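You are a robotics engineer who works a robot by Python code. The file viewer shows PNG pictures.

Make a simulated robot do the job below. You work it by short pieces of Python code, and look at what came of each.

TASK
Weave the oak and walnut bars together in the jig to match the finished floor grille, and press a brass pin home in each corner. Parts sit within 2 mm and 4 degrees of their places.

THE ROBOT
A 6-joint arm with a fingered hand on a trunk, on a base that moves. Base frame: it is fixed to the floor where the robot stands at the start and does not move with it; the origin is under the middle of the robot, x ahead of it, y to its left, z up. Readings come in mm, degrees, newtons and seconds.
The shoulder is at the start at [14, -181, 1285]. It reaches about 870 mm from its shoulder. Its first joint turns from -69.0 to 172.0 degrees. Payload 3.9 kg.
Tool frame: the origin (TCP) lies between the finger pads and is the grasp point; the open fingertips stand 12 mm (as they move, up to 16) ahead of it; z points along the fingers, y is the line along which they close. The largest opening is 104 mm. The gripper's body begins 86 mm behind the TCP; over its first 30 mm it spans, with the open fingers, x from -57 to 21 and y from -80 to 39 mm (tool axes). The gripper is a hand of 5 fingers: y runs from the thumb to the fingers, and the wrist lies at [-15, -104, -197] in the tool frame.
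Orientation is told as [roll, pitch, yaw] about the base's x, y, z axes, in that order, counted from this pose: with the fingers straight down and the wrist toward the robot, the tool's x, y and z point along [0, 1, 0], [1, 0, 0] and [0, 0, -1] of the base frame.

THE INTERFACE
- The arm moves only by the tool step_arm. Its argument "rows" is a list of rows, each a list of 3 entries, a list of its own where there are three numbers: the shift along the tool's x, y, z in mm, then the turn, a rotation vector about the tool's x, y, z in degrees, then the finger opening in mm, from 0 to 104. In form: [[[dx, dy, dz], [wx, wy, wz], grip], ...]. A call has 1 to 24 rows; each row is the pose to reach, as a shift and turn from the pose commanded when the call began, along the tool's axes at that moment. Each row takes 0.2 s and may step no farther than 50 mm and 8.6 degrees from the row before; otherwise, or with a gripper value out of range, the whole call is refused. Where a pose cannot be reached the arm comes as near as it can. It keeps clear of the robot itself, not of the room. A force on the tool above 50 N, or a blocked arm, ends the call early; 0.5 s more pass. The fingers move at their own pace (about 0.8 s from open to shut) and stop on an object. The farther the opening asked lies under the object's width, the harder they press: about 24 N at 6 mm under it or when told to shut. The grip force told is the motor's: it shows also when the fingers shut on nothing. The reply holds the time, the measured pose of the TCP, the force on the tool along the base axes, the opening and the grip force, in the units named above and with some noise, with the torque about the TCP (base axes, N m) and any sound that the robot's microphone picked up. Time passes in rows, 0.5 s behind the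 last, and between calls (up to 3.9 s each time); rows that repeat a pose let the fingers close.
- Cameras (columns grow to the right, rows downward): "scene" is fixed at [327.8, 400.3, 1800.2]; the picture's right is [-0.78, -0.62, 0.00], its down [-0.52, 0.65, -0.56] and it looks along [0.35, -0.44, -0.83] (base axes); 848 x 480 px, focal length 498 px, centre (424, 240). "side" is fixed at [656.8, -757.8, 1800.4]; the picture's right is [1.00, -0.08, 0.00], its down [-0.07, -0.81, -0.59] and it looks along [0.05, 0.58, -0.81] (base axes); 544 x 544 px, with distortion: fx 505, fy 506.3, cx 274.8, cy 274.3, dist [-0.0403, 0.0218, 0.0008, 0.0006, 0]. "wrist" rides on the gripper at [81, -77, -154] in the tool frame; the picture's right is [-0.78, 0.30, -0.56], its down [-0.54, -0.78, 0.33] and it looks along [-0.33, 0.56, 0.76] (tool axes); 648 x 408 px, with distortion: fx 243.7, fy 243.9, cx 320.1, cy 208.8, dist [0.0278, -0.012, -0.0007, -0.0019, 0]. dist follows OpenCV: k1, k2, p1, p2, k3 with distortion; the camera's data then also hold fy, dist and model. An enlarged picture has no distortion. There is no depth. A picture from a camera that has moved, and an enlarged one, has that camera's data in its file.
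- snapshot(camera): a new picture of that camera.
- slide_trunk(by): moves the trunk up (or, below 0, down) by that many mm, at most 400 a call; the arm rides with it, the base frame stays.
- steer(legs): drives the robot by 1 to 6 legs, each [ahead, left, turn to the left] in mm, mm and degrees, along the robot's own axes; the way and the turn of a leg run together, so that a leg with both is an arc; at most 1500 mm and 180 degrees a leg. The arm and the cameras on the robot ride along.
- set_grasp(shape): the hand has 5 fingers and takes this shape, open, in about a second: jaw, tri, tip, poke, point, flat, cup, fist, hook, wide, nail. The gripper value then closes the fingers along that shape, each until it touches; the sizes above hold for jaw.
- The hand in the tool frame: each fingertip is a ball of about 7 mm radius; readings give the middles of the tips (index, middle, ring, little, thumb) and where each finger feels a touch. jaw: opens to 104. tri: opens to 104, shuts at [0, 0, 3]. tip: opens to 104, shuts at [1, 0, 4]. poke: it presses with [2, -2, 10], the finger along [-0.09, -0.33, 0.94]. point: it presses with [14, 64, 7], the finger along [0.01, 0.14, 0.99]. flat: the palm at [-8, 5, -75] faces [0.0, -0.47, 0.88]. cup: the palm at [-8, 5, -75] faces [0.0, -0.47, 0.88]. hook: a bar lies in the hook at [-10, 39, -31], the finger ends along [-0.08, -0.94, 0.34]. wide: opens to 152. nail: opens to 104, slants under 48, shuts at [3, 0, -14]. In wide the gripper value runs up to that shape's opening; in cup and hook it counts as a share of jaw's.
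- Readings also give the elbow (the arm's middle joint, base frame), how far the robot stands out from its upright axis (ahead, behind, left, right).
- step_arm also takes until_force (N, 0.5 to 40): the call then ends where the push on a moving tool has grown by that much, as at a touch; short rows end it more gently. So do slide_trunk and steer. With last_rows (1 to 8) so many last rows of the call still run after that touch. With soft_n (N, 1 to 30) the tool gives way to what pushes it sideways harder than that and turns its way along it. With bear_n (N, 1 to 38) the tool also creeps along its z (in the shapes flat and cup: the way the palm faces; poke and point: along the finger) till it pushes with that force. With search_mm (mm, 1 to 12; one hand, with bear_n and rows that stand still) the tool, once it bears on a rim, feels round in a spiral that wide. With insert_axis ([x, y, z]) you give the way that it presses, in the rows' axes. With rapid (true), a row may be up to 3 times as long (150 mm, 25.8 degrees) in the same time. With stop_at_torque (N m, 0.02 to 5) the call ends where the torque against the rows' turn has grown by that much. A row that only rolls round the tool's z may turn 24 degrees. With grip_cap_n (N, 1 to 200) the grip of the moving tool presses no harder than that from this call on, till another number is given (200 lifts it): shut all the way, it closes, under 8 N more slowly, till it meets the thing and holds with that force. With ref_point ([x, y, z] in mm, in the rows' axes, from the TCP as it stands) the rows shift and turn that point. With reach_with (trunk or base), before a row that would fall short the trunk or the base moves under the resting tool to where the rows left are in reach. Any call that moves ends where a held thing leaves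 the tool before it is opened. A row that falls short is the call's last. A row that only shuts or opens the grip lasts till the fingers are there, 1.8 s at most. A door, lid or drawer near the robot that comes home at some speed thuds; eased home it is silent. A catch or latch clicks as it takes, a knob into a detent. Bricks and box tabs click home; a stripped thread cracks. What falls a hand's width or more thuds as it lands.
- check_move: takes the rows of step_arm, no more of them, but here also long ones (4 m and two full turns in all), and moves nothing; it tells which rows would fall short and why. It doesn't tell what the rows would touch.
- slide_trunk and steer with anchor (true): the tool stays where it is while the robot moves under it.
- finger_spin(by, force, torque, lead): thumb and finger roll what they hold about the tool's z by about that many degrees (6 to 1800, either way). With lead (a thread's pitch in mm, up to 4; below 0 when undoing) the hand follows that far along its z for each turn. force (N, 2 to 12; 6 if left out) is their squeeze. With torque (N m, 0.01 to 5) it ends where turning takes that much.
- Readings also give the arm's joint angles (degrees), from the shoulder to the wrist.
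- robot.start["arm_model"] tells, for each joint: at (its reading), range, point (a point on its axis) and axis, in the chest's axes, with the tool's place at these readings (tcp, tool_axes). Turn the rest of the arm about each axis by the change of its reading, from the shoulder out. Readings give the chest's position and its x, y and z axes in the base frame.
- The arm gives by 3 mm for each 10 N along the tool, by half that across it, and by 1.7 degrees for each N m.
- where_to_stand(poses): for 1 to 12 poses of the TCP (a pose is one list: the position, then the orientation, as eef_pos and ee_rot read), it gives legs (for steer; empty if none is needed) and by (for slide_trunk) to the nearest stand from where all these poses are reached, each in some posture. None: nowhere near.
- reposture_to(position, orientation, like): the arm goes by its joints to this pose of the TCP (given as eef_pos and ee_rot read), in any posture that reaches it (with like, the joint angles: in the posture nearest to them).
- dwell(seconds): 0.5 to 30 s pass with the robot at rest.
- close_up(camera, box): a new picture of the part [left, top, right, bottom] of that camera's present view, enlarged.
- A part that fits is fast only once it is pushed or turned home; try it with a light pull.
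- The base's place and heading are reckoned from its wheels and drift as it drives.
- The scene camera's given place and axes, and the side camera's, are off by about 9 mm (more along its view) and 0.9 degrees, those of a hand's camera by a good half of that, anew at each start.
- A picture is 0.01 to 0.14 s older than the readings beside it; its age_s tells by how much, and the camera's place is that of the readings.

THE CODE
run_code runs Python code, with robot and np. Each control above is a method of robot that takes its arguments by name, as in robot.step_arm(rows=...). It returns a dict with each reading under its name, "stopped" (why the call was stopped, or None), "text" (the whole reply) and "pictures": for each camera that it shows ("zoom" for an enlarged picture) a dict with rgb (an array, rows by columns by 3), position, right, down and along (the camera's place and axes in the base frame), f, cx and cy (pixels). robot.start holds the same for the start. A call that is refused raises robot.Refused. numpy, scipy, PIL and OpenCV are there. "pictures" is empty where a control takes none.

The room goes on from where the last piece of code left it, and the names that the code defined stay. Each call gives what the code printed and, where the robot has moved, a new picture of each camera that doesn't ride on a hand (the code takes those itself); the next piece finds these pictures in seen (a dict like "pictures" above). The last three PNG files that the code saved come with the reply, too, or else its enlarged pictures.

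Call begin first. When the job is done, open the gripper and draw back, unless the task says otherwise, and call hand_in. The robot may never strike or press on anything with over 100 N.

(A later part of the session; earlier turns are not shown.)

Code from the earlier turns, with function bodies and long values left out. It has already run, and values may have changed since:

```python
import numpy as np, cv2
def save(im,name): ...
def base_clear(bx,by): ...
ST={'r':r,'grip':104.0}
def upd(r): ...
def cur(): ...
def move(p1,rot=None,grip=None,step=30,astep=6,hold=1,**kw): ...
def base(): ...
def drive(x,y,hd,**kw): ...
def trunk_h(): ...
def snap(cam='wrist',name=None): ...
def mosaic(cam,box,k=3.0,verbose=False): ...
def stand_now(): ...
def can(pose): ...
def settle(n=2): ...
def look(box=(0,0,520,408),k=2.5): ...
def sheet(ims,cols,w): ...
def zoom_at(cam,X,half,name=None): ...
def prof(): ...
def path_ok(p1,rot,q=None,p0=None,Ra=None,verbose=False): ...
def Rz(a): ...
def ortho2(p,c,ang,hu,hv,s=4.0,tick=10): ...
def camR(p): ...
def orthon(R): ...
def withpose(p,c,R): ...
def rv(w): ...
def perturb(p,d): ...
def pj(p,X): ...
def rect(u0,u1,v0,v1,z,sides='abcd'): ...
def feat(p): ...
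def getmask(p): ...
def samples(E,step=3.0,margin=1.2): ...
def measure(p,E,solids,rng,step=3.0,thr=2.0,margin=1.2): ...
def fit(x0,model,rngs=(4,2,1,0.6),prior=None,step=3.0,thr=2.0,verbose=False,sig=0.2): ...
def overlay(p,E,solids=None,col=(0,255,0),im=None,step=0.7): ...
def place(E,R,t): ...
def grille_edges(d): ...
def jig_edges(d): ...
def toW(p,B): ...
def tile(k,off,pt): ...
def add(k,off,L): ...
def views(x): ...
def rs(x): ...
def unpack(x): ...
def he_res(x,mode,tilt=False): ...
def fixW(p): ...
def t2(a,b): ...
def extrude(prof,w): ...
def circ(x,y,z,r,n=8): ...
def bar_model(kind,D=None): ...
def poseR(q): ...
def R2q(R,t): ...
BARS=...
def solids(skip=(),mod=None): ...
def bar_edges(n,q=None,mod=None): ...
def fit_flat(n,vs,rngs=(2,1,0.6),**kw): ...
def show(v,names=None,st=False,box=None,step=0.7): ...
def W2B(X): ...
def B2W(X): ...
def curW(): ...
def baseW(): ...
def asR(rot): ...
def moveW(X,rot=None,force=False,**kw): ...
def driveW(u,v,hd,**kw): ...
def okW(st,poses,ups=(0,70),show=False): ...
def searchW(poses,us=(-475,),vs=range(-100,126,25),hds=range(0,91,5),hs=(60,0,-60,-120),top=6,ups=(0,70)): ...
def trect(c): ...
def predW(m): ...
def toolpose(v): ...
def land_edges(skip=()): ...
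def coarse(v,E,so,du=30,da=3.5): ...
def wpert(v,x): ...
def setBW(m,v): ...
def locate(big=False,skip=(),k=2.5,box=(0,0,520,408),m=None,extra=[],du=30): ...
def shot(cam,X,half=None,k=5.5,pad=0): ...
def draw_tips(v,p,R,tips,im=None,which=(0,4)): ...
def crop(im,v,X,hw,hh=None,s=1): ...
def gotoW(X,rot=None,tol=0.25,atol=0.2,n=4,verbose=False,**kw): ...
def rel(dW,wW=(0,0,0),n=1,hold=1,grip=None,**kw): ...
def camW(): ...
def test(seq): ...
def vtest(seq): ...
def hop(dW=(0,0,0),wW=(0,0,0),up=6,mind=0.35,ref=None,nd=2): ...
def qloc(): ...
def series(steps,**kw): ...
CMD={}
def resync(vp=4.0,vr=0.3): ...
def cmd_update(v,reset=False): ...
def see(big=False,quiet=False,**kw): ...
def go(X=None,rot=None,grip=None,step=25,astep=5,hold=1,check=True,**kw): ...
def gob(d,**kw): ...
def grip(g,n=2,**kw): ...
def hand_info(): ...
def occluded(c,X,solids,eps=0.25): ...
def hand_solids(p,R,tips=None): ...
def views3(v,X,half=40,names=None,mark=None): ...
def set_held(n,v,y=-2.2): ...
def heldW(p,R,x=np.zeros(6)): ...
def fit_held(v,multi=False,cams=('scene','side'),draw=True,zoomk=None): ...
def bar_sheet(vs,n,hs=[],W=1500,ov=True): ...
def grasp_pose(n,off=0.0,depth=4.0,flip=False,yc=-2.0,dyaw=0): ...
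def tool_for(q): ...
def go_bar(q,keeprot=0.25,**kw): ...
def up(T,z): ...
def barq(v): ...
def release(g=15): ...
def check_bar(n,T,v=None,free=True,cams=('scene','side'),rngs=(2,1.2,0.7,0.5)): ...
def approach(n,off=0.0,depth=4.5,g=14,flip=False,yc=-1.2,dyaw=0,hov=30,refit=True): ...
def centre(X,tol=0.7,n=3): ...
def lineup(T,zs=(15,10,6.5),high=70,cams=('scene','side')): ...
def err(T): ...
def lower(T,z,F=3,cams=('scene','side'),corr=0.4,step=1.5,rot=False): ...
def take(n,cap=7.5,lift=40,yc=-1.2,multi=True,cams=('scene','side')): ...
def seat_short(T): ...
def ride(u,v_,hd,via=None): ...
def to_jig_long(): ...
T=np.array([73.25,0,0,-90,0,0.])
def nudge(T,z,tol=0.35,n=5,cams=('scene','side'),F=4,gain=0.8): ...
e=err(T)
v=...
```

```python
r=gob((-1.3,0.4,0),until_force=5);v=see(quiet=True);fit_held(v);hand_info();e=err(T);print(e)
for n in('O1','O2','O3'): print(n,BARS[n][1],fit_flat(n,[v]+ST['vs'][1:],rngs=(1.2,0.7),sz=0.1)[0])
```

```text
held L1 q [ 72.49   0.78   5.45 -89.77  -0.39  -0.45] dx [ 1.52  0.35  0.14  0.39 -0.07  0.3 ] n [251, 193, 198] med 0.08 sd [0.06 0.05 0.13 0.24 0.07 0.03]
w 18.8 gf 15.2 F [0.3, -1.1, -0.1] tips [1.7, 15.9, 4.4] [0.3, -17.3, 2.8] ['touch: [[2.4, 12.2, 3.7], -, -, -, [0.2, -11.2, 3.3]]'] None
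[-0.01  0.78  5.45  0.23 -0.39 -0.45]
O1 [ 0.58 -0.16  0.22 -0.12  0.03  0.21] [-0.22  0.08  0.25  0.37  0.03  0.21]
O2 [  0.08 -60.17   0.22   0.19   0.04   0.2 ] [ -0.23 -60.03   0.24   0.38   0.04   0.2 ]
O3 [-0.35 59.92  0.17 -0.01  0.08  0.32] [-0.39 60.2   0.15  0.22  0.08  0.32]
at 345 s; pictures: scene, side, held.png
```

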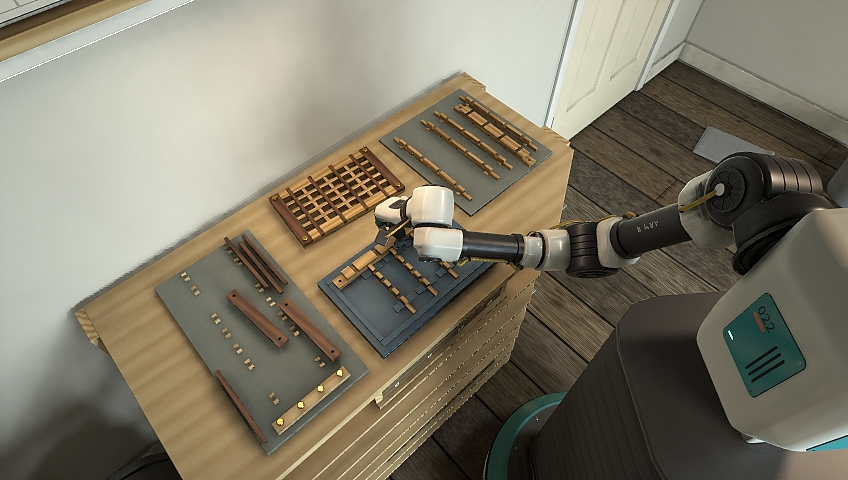

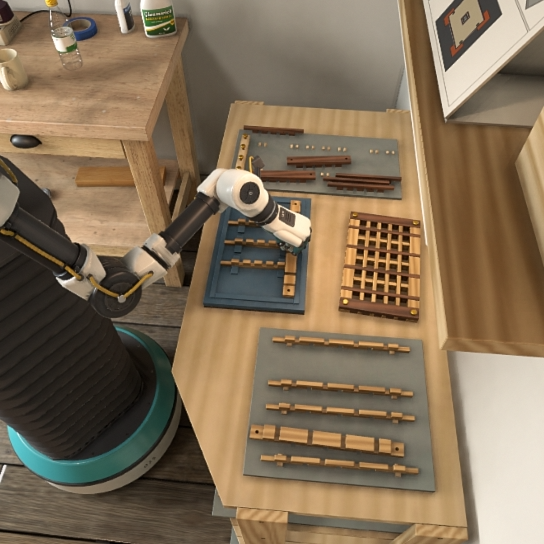

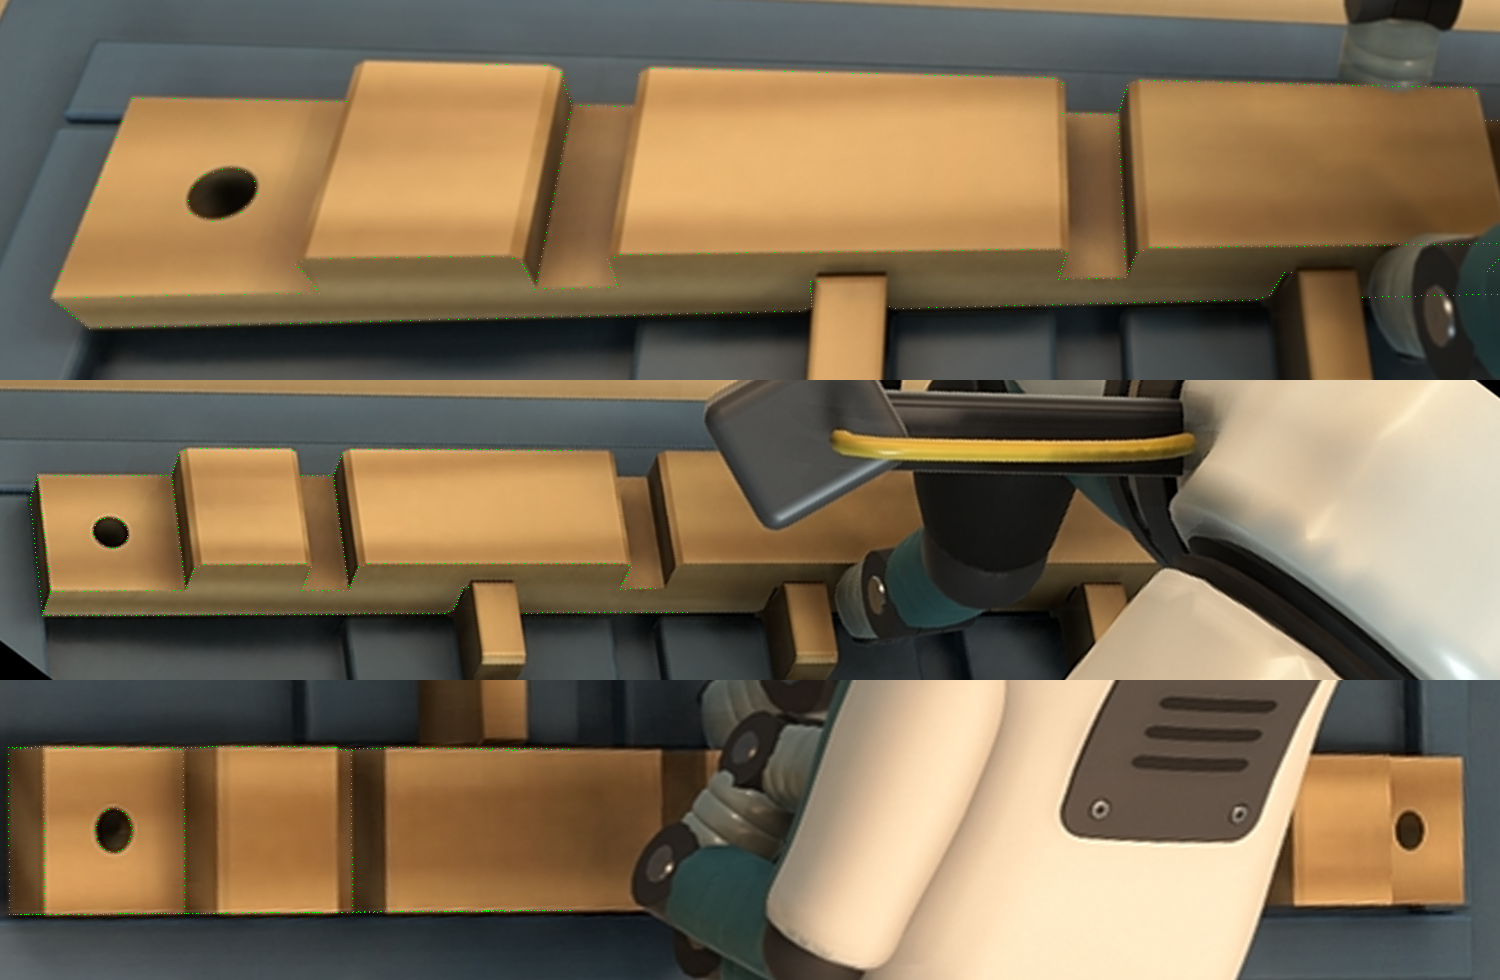

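```python
r=gob((0,-0.8,-0.2),until_force=5);v=see(quiet=True);fit_held(v,draw=False);e=err(T)
r=gob((0,-0.5*e[1],-3.2),step=1.5,until_force=4);v=see(quiet=True);fit_held(v);hand_info();print(err(T))
```

```text
held L1 q [ 72.41   0.79   4.74 -89.78   0.3   -0.56] dx [ 0.02  0.07 -0.06  0.13  0.65  0.03] n [253, 193, 211] med 0.08 sd [0.06 0.05 0.12 0.24 0.06 0.03]
held L1 q [ 72.31  -0.04   0.87 -90.01  -0.21  -0.29] dx [-0.11 -0.14 -0.08 -0.32 -0.47  0.29] n [240, 192, 183] med 0.08 sd [0.06 0.05 0.13 0.25 0.06 0.03]
w 18.8 gf 15.1 F [-0.5, 0.3, -0.4] tips [0.6, 16.4, 2.9] [0.6, -17.5, 3.2] ['touch: [[0.4, 12.3, 4.4], -, -, -, [1.5, -11.6, 3.1]]'] None
[-0.19 -0.04  0.87 -0.01 -0.21 -0.29]
at 348 s; pictures: scene, side, held.png
```

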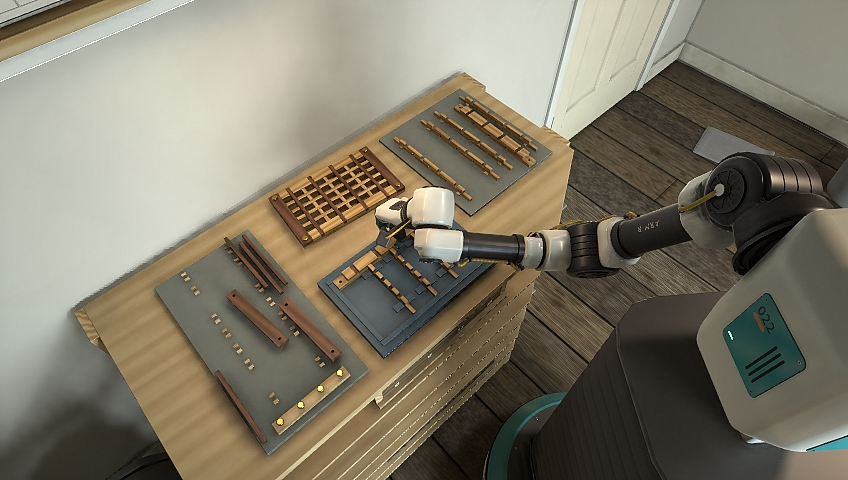

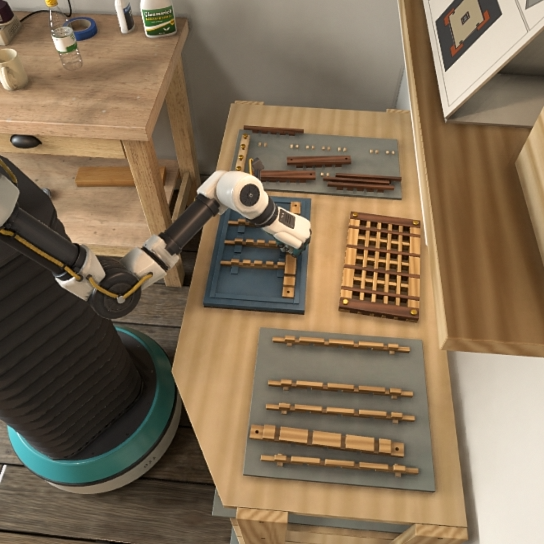

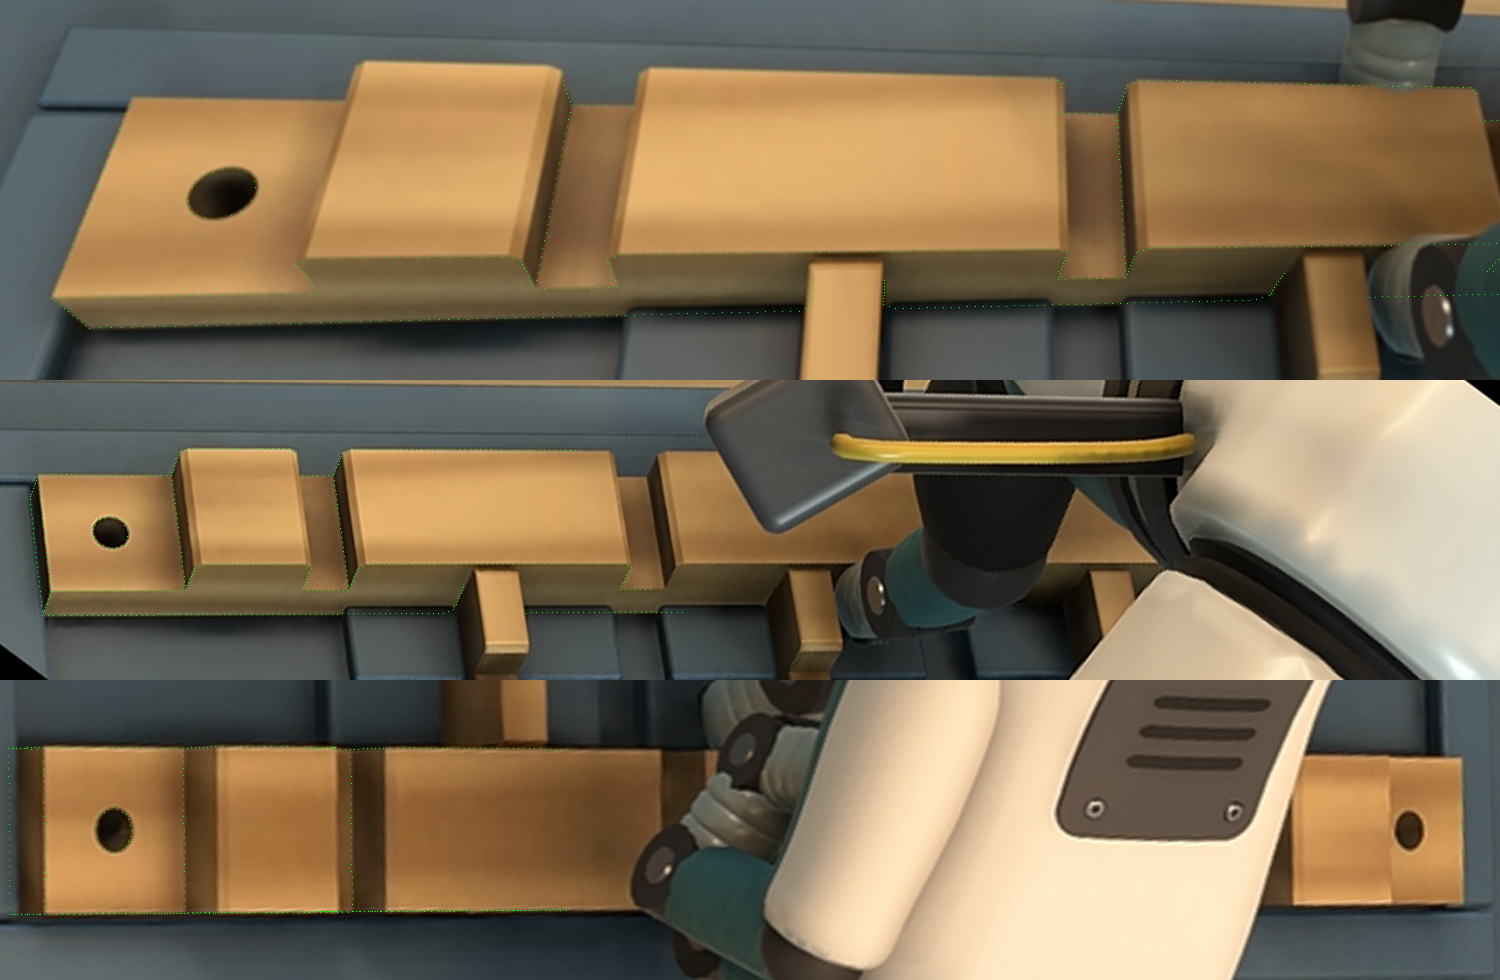

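```python
T[0]=73
r=gob((0.9,0,-1.2),until_force=5);v=see(quiet=True);fit_held(v,draw=False);hand_info()
n=release(31);gob((0,0,14),step=4);gob((0,0,30));vs=check_bar(n,T)
def refit_placed(names,vs):
    for n in names:
        q=fit_flat(n,vs,rngs=(1.2,0.7),sz=0.3)[0];q[4:]=0;BARS[n][1]=q;print(n,q)
refit_placed(['O1','O2','O3'],vs)
```

```text
held L1 q [ 73.15  -0.23   0.47 -90.19   0.01  -0.36] dx [ 0.02 -0.05  0.04  0.08  0.19  0.19] n [250, 193, 185] med 0.06 sd [0.06 0.05 0.12 0.24 0.06 0.03]
w 18.8 gf 15.2 F [-0.2, -0.3, 0.3] tips [0.6, 16.4, 2.9] [0.6, -17.5, 3.2] ['touch: [[1.1, 12.0, 3.7], -, -, -, [0.7, -12.3, 3.2]]'] None
w 31.6 gf 0.0 F [0.6, 0.1, -0.3] tips [0.4, 22.3, 4.7] [0.2, -23.1, 2.9] [] None
bar L1 [ 72.96  -0.46   0.21 -90.3   -0.04   0.2 ] n [272, 252, 217] med 0.07
O1 [-0.21 -0.16  0.15 -0.03  0.    0.  ]
O2 [ -0.35 -60.28   0.11   0.     0.     0.  ]
O3 [-0.37 60.05  0.12 -0.19  0.    0.  ]
at 354 s; pictures: scene, side, held.png
```

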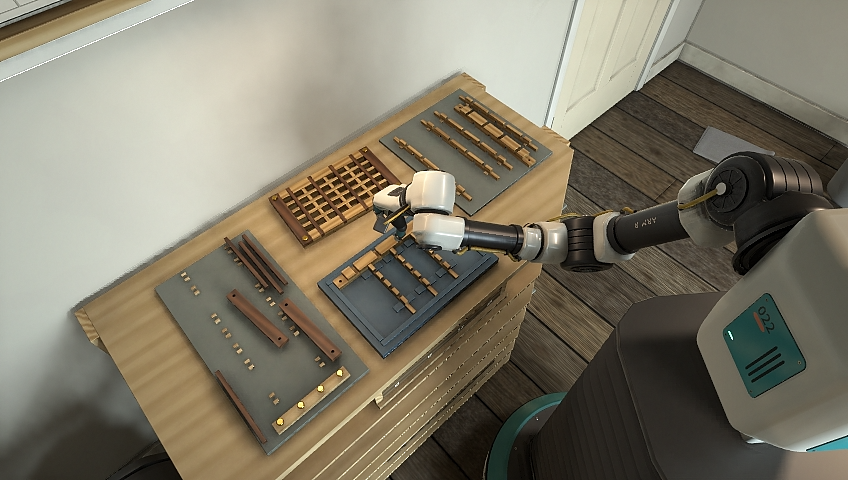

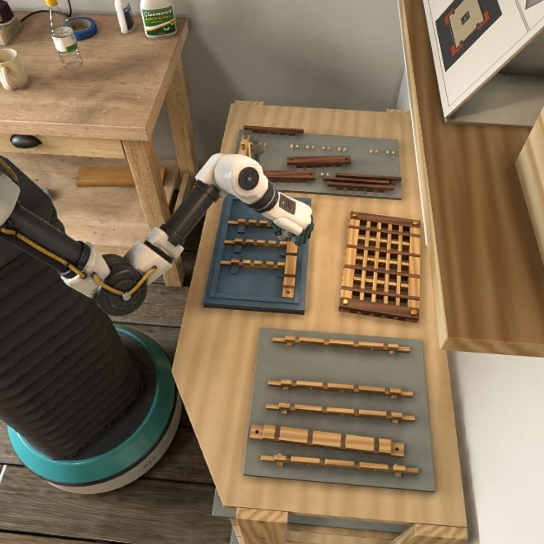

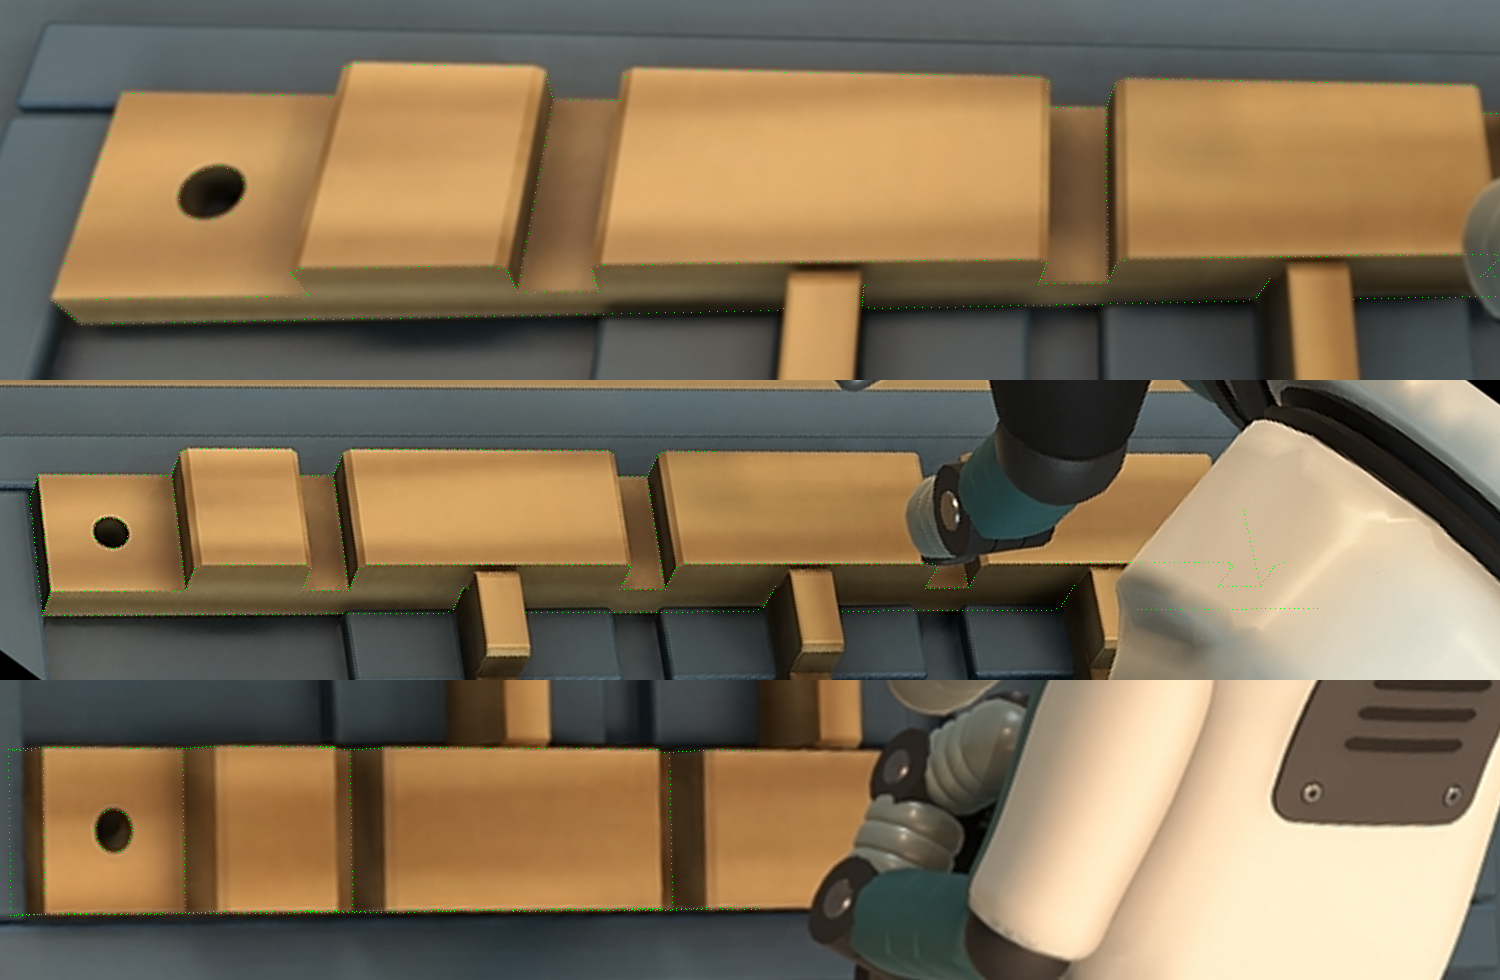

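```python
def to_trayR():
    gob((0,0,120-CMD['p'][2]));go([30,-10,120],[0,0,40]);return ride(-497,-300,42)
def fetch_long(n,g=14,cap=7.5,depth=4.2):
    X,R=grasp_pose(n,14,depth);go([150,X[1],110],[0,0,70],grip=g)
    approach(n,off=14,g=g,depth=depth);centre(ST['X']);take(n,cap=cap,cams=('scene',))
to_trayR();fetch_long('N1')
```

```text
base [151.0, -229.7, 30.0] None
w 31.6 gf 0.0 F [1.1, 0.1, 0.0] tips [0.4, 22.3, 4.7] [0.2, -23.1, 2.9] [] None
coarse [809.6   0.2  -1.    0.5] second [482.3   0.   24.    0. ]
tool [ 116.22 -280.74  120.1 ] [ 0.08 -0.08 29.93] shift [ 1.09 -1.06 -0.01] n 3112 med 0.14 tilt [-0.08  0.1 ]
baseW [-492.76 -296.12   41.73]
refit [-0.03  0.07  0.01 -0.03  0.    0.  ] 315 0.04
hover err [-0.24  0.3  15.01]
w 13.7 gf 0.2 F [-0.5, 0.3, 0.2] tips [-0.3, 13.9, 3.7] [-0.7, -15.0, 2.5] [] None
grasp err [-0.37  0.71  0.54] [ 0.34 -0.16 89.95]
centre [-0.23 -0.09  0.32]
w 5.4 gf 7.8 F [-0.3, -0.8, -0.7] tips [0.4, 9.5, 4.2] [0.4, -9.5, 3.2] ['touch: [[1.6, 4.9, 3.0], -, -, -, [-0.3, -3.0, 3.1]]'] None
w 4.6 gf 7.2 F [-0.8, 0.3, 0.6] tips [0.4, 9.5, 4.2] [0.4, -9.5, 3.2] ['touch: [[0.5, 5.7, 3.3], -, -, -, [-0.7, -2.7, 2.6]]'] None
w 4.7 gf 7.8 F [-0.3, -1.0, 0.8] tips [0.4, 9.5, 4.2] [0.4, -9.5, 3.2] ['touch: [[0.6, 4.9, 2.7], -, -, -, [0.3, -3.4, 2.4]]'] None
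held N1 q [ 187.81 -238.33   30.6    -0.18   -1.1    -3.42] dx [ 0.37  1.12 -0.87  3.42 -1.06  0.19] n [239, 272] med 0.07 sd [0.08 0.05 0.09 0.3  0.05 0.03]
in hand [14.15 -0.94 17.72 -0.13 -1.4  -3.58]
at 381 s; pictures: scene, side, held.png
```

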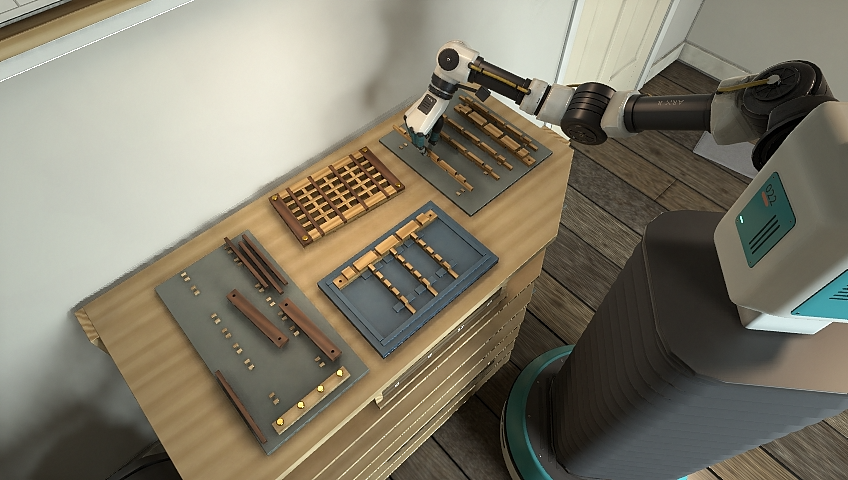

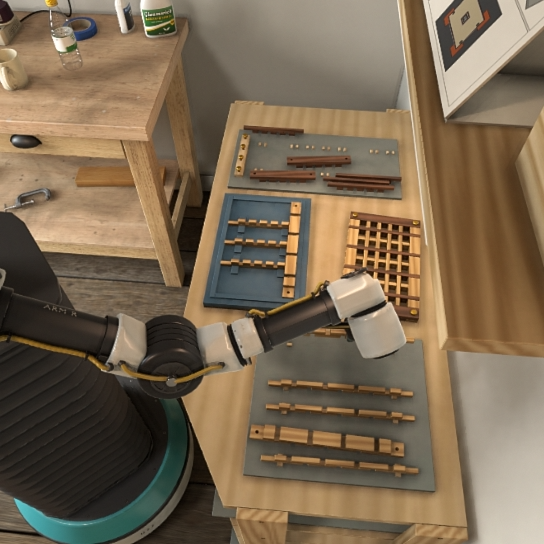

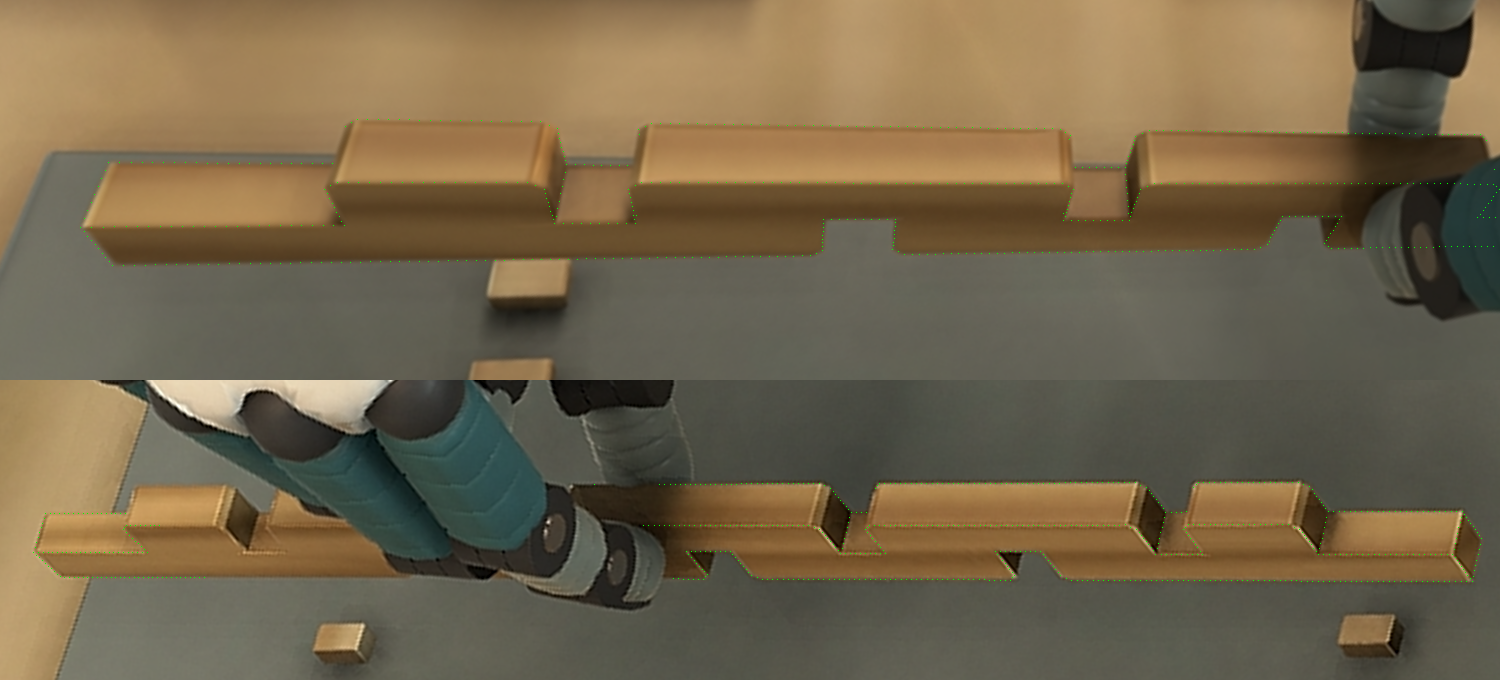

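```python
def ends_z(e,L): return e[2]+L*abs(np.sin(np.radians(e[4])))
def insert_long(T):
    e=err(T)
    if np.abs(e[:2]).max()>1.0 or abs(e[3])>0.5 or abs(e[4])>0.7: print('not lined up',e);return False
    e=lower(T,12.5,F=4,step=2,rot=True)
    if e[2]>14 or abs(e[4])>1: return False
    e=lower(T,6.3,F=4,step=1.5,rot=True)
    if e[2]>7.6 or abs(e[4])>1: return False
    return True
def finish_long(T,zf=2.0):
    e=err(T)
    for i in range(5):
        r=gob((-0.4*e[0],-0.75*e[1],zf-e[2]),step=1.5,until_force=4);v=see(quiet=True);fit_held(v);e=err(T);hand_info()
        if ends_z(e,140)<3.7: return True
        if abs(e[4])>0.5: go_bar(up(T,zf+0.5)+[0,-0.3*e[1],0,0,0,0],keeprot=0.1,until_force=4);v=see(quiet=True);fit_held(v);e=err(T)
        if ends_z(e,140)<3.7: return True
    return False
v=to_jig_long()
T=np.array([38.7,-0.1,0,-90,0,0.]);e=lineup(T,zs=(32,26,22),high=70);print(e)
if insert_long(T): print(finish_long(T))
```

```text
base [103.0, -65.5, 39.8] None
w 4.0 gf 7.7 F [-0.4, -0.1, -0.1] tips [0.4, 9.5, 4.2] [-0.2, -9.9, 2.7] ['touch: [[1.2, 3.7, 3.9], -, -, -, [1.0, -4.1, 3.1]]'] None
coarse [633.8  -0.5   0.   -5.5] second [330.   -0.5  14.   -6. ]
tool [ 19.28  -3.96 120.98] [ 0.19 -0.05 35.39] shift [ 0.36  6.23 -0.16] n 2729 med 0.12 tilt [-0.03  0.03]
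baseW [-572.49 -144.84   52.09]
held N1 q [ 38.65  -1.16  38.41 -86.13  -0.97   2.7 ] dx [-0.56 -0.41  0.31 -2.44 -0.46 -3.78] n [220, 151, 152] med 0.09 sd [0.08 0.07 0.19 0.27 0.11 0.04]
held N1 q [ 38.59  -1.18  31.88 -90.11  -0.05  -0.21] dx [ 0.   -0.    0.02 -0.03 -0.08  0.03] n [221, 150, 151] med 0.08 sd [0.08 0.07 0.18 0.27 0.11 0.04]
held N1 q [ 38.34   0.02  25.87 -90.09  -0.05  -0.25] dx [0.01 0.   0.01 0.04 0.01 0.  ] n [223, 150, 150] med 0.09 sd [0.08 0.07 0.18 0.27 0.11 0.04]
held N1 q [ 38.29  -0.38  22.39 -90.1   -0.04  -0.21] dx [ 0.    0.01  0.02 -0.04  0.02  0.  ] n [223, 147, 150] med 0.09 sd [0.08 0.07 0.18 0.27 0.11 0.04]
w 4.0 gf 7.8 F [0.8, -0.7, -0.1] tips [0.4, 9.5, 4.2] [-0.2, -9.9, 2.7] ['touch: [[1.4, 4.2, 3.8], -, -, -, [0.4, -3.8, 3.3]]'] None
[-0.41 -0.28 22.39 -0.1  -0.04 -0.21]
w 4.0 gf 7.3 F [-0.1, 0.1, -0.4] tips [0.4, 9.5, 4.2] [-0.2, -9.9, 2.7] ['touch: [[0.8, 3.9, 3.1], -, -, -, [-0.1, -4.1, 3.2]]'] None
held N1 q [ 38.84   0.26  13.72 -90.43  -0.12  -0.63] dx [-0.06  0.1  -0.34  0.4  -0.12  0.34] n [224, 148, 148] med 0.09 sd [0.08 0.07 0.19 0.28 0.1  0.04]
err [ 0.14  0.36 13.72 -0.43 -0.12 -0.63]
w 5.5 gf 7.1 F [-0.1, -0.3, 0.7] tips [0.4, 9.5, 4.2] [-0.2, -9.9, 2.7] ['touch: [[0.9, 4.0, 2.9], -, -, -, [-0.7, -4.4, 3.3]]'] None
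held N1 q [ 38.16  -0.7    6.05 -90.25  -2.36  -0.62] dx [ 0.07  0.29 -0.21  0.44 -2.32  0.26] n [207, 141, 148] med 0.09 sd [0.08 0.07 0.19 0.28 0.11 0.05]
err [-0.54 -0.6   6.05 -0.25 -2.36 -0.62]
at 400 s; pictures: scene, side, held.png
```

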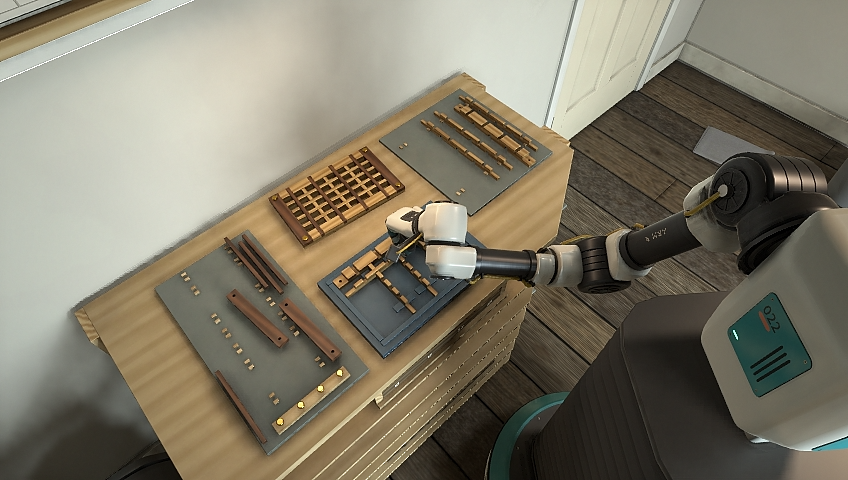

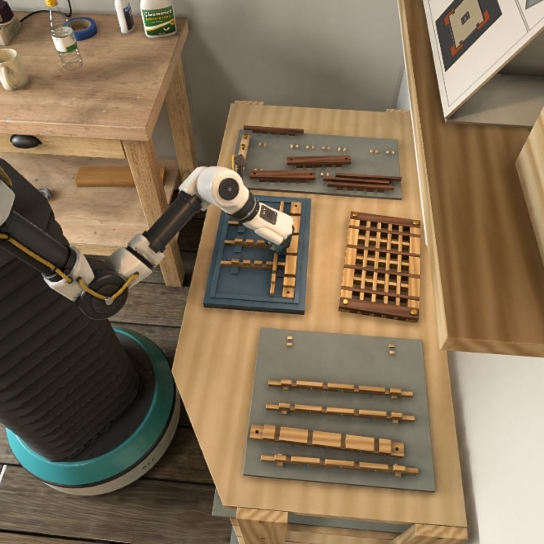

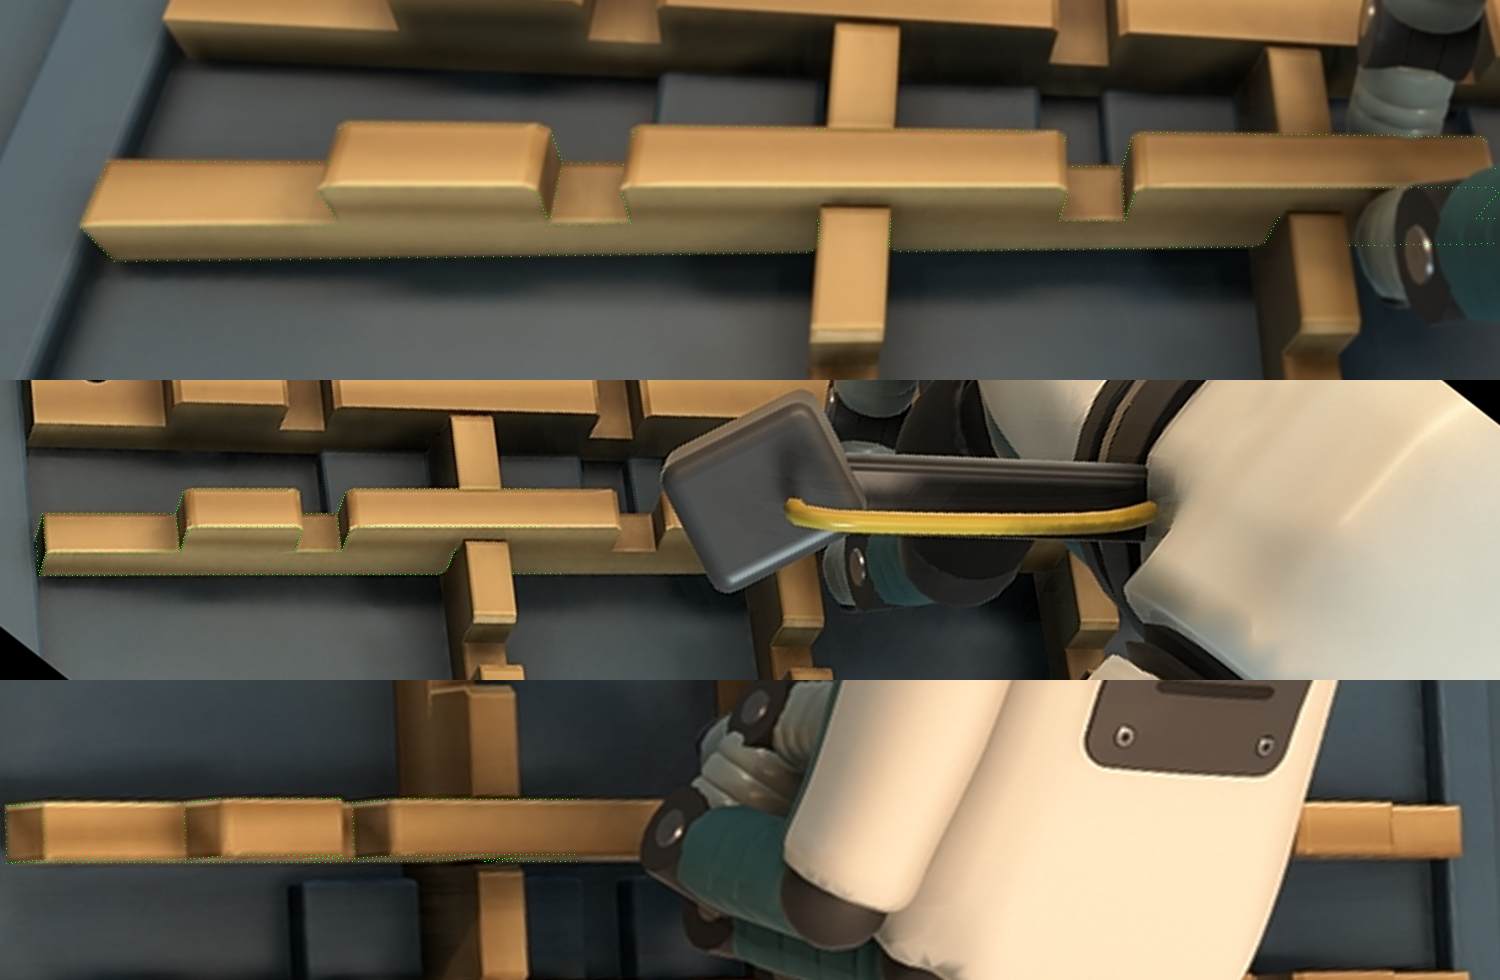

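```python
r=gob((0.4,0.9,-2.0),step=1.0,until_force=4);hand_info();v=see(quiet=True);fit_held(v);print(err(T))
```

```text
w 5.5 gf 7.3 F [0.0, -1.0, 0.4] tips [0.4, 9.5, 4.2] [-0.2, -9.9, 2.7] ['touch: [[1.2, 4.6, 3.2], -, -, -, [-0.1, -3.7, 2.5]]'] None
held N1 q [ 38.58   0.12   4.34 -90.3   -1.05  -0.7 ] dx [ 0.09 -0.06  0.27  0.09  1.26  0.15] n [207, 142, 147] med 0.06 sd [0.08 0.07 0.19 0.27 0.1  0.05]
[-0.12  0.22  4.34 -0.3  -1.05 -0.7 ]
at 402 s; pictures: scene, side, held.png
```

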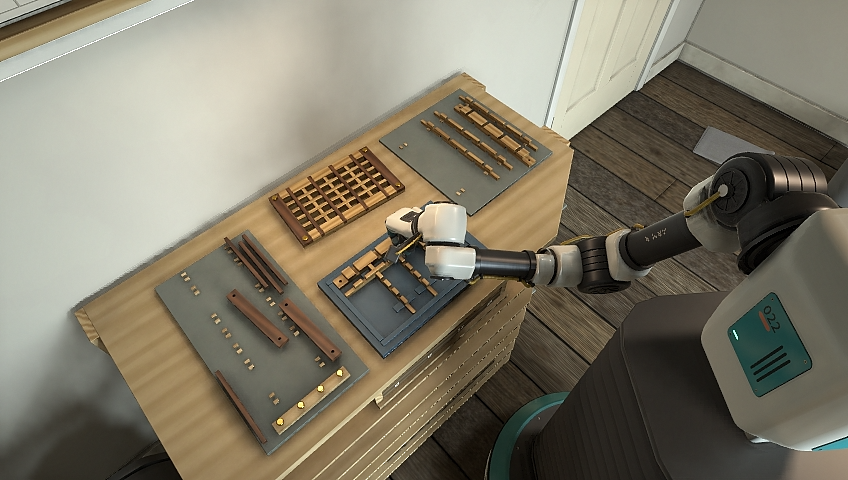

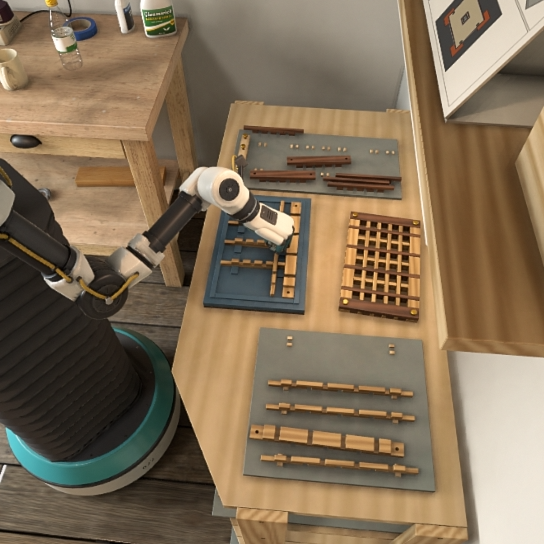

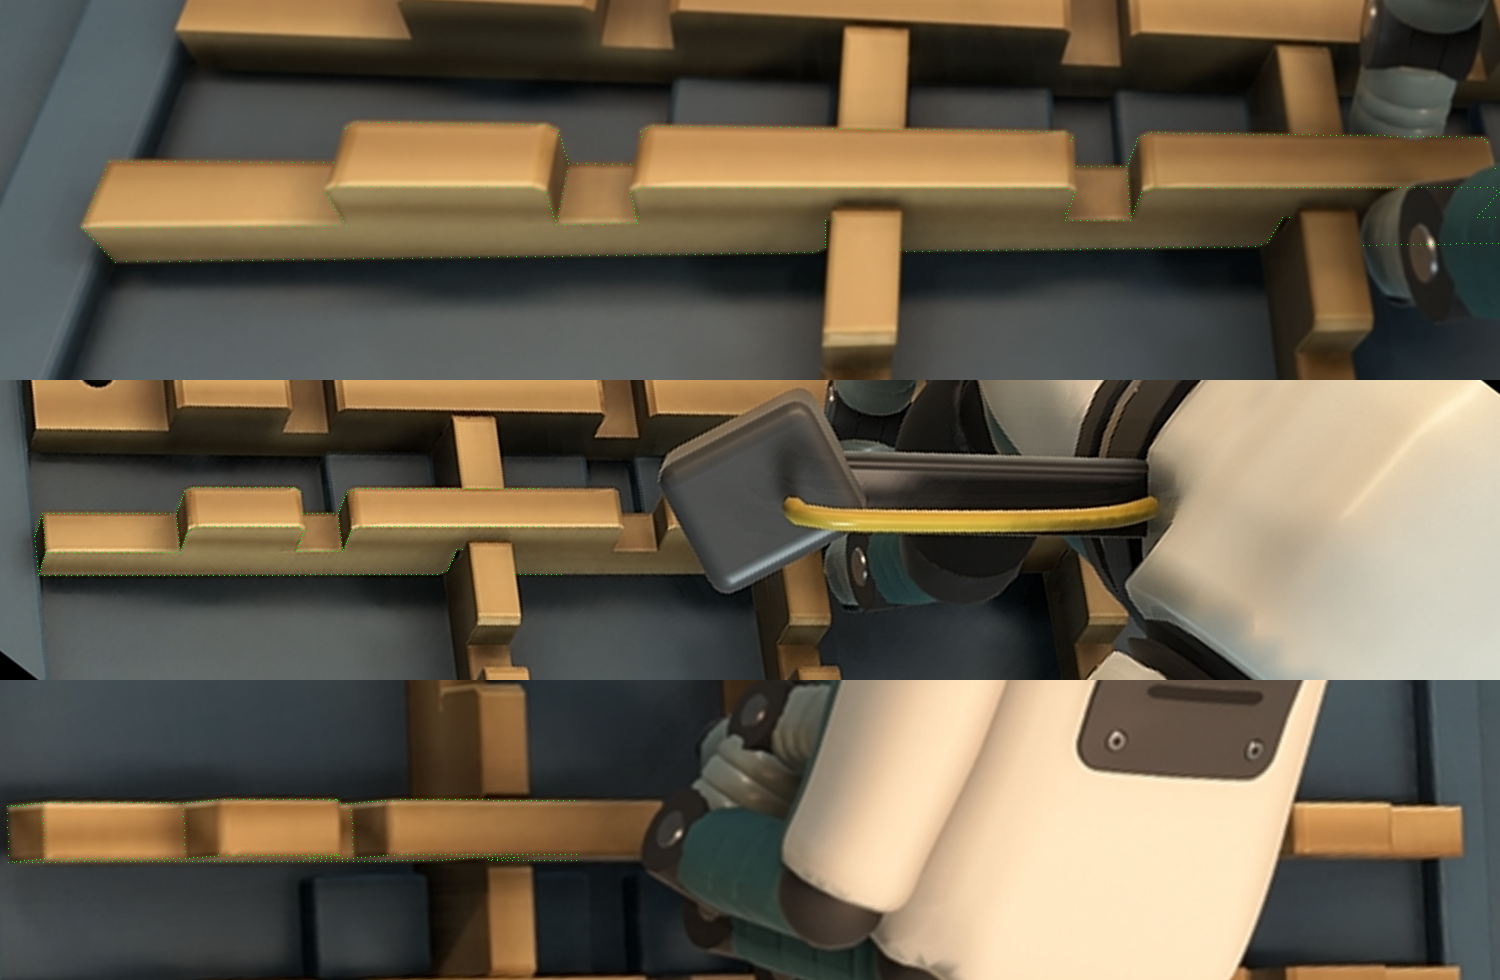

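```python
r=gob((0,0,-4.5),step=1.0,until_force=4);hand_info();v=see(quiet=True);fit_held(v);e=err(T);print(e)
if ends_z(e,140)<1.5:
    n=release(10.5);upd(robot.dwell(seconds=1));hand_info();v=see(skip=(n,),quiet=True);save(views3(v,toolpose(v)[0],30),'m1')
```

```text
w 5.6 gf 7.7 F [0.5, -1.2, 0.2] tips [0.4, 9.5, 4.2] [-0.2, -9.9, 2.7] ['touch: [[1.4, 4.2, 3.3], -, -, -, [-0.1, -4.8, 3.0]]'] None
held N1 q [ 39.02   0.4    0.36 -90.04  -0.09  -0.68] dx [-0.12  0.1   0.2   0.03  0.97 -0.23] n [209, 140, 136] med 0.07 sd [0.08 0.07 0.19 0.28 0.11 0.04]
[ 0.32  0.5   0.36 -0.04 -0.09 -0.68]
w 10.1 gf 0.1 F [-0.5, -0.6, 0.1] tips [1.2, 11.1, 3.2] [0.3, -12.4, 2.9] ['touch: [[1.4, 19.3, 0.5], -, -, -, -]'] None
w 8.6 gf 0.0 F [-0.4, -0.4, 0.4] tips [1.0, 12.4, 3.8] [0.3, -12.4, 2.9] ['touch: [[2.1, 23.7, -0.5], -, -, -, -]'] None
at 408 s; pictures: scene, side, held.png, m1.png
```

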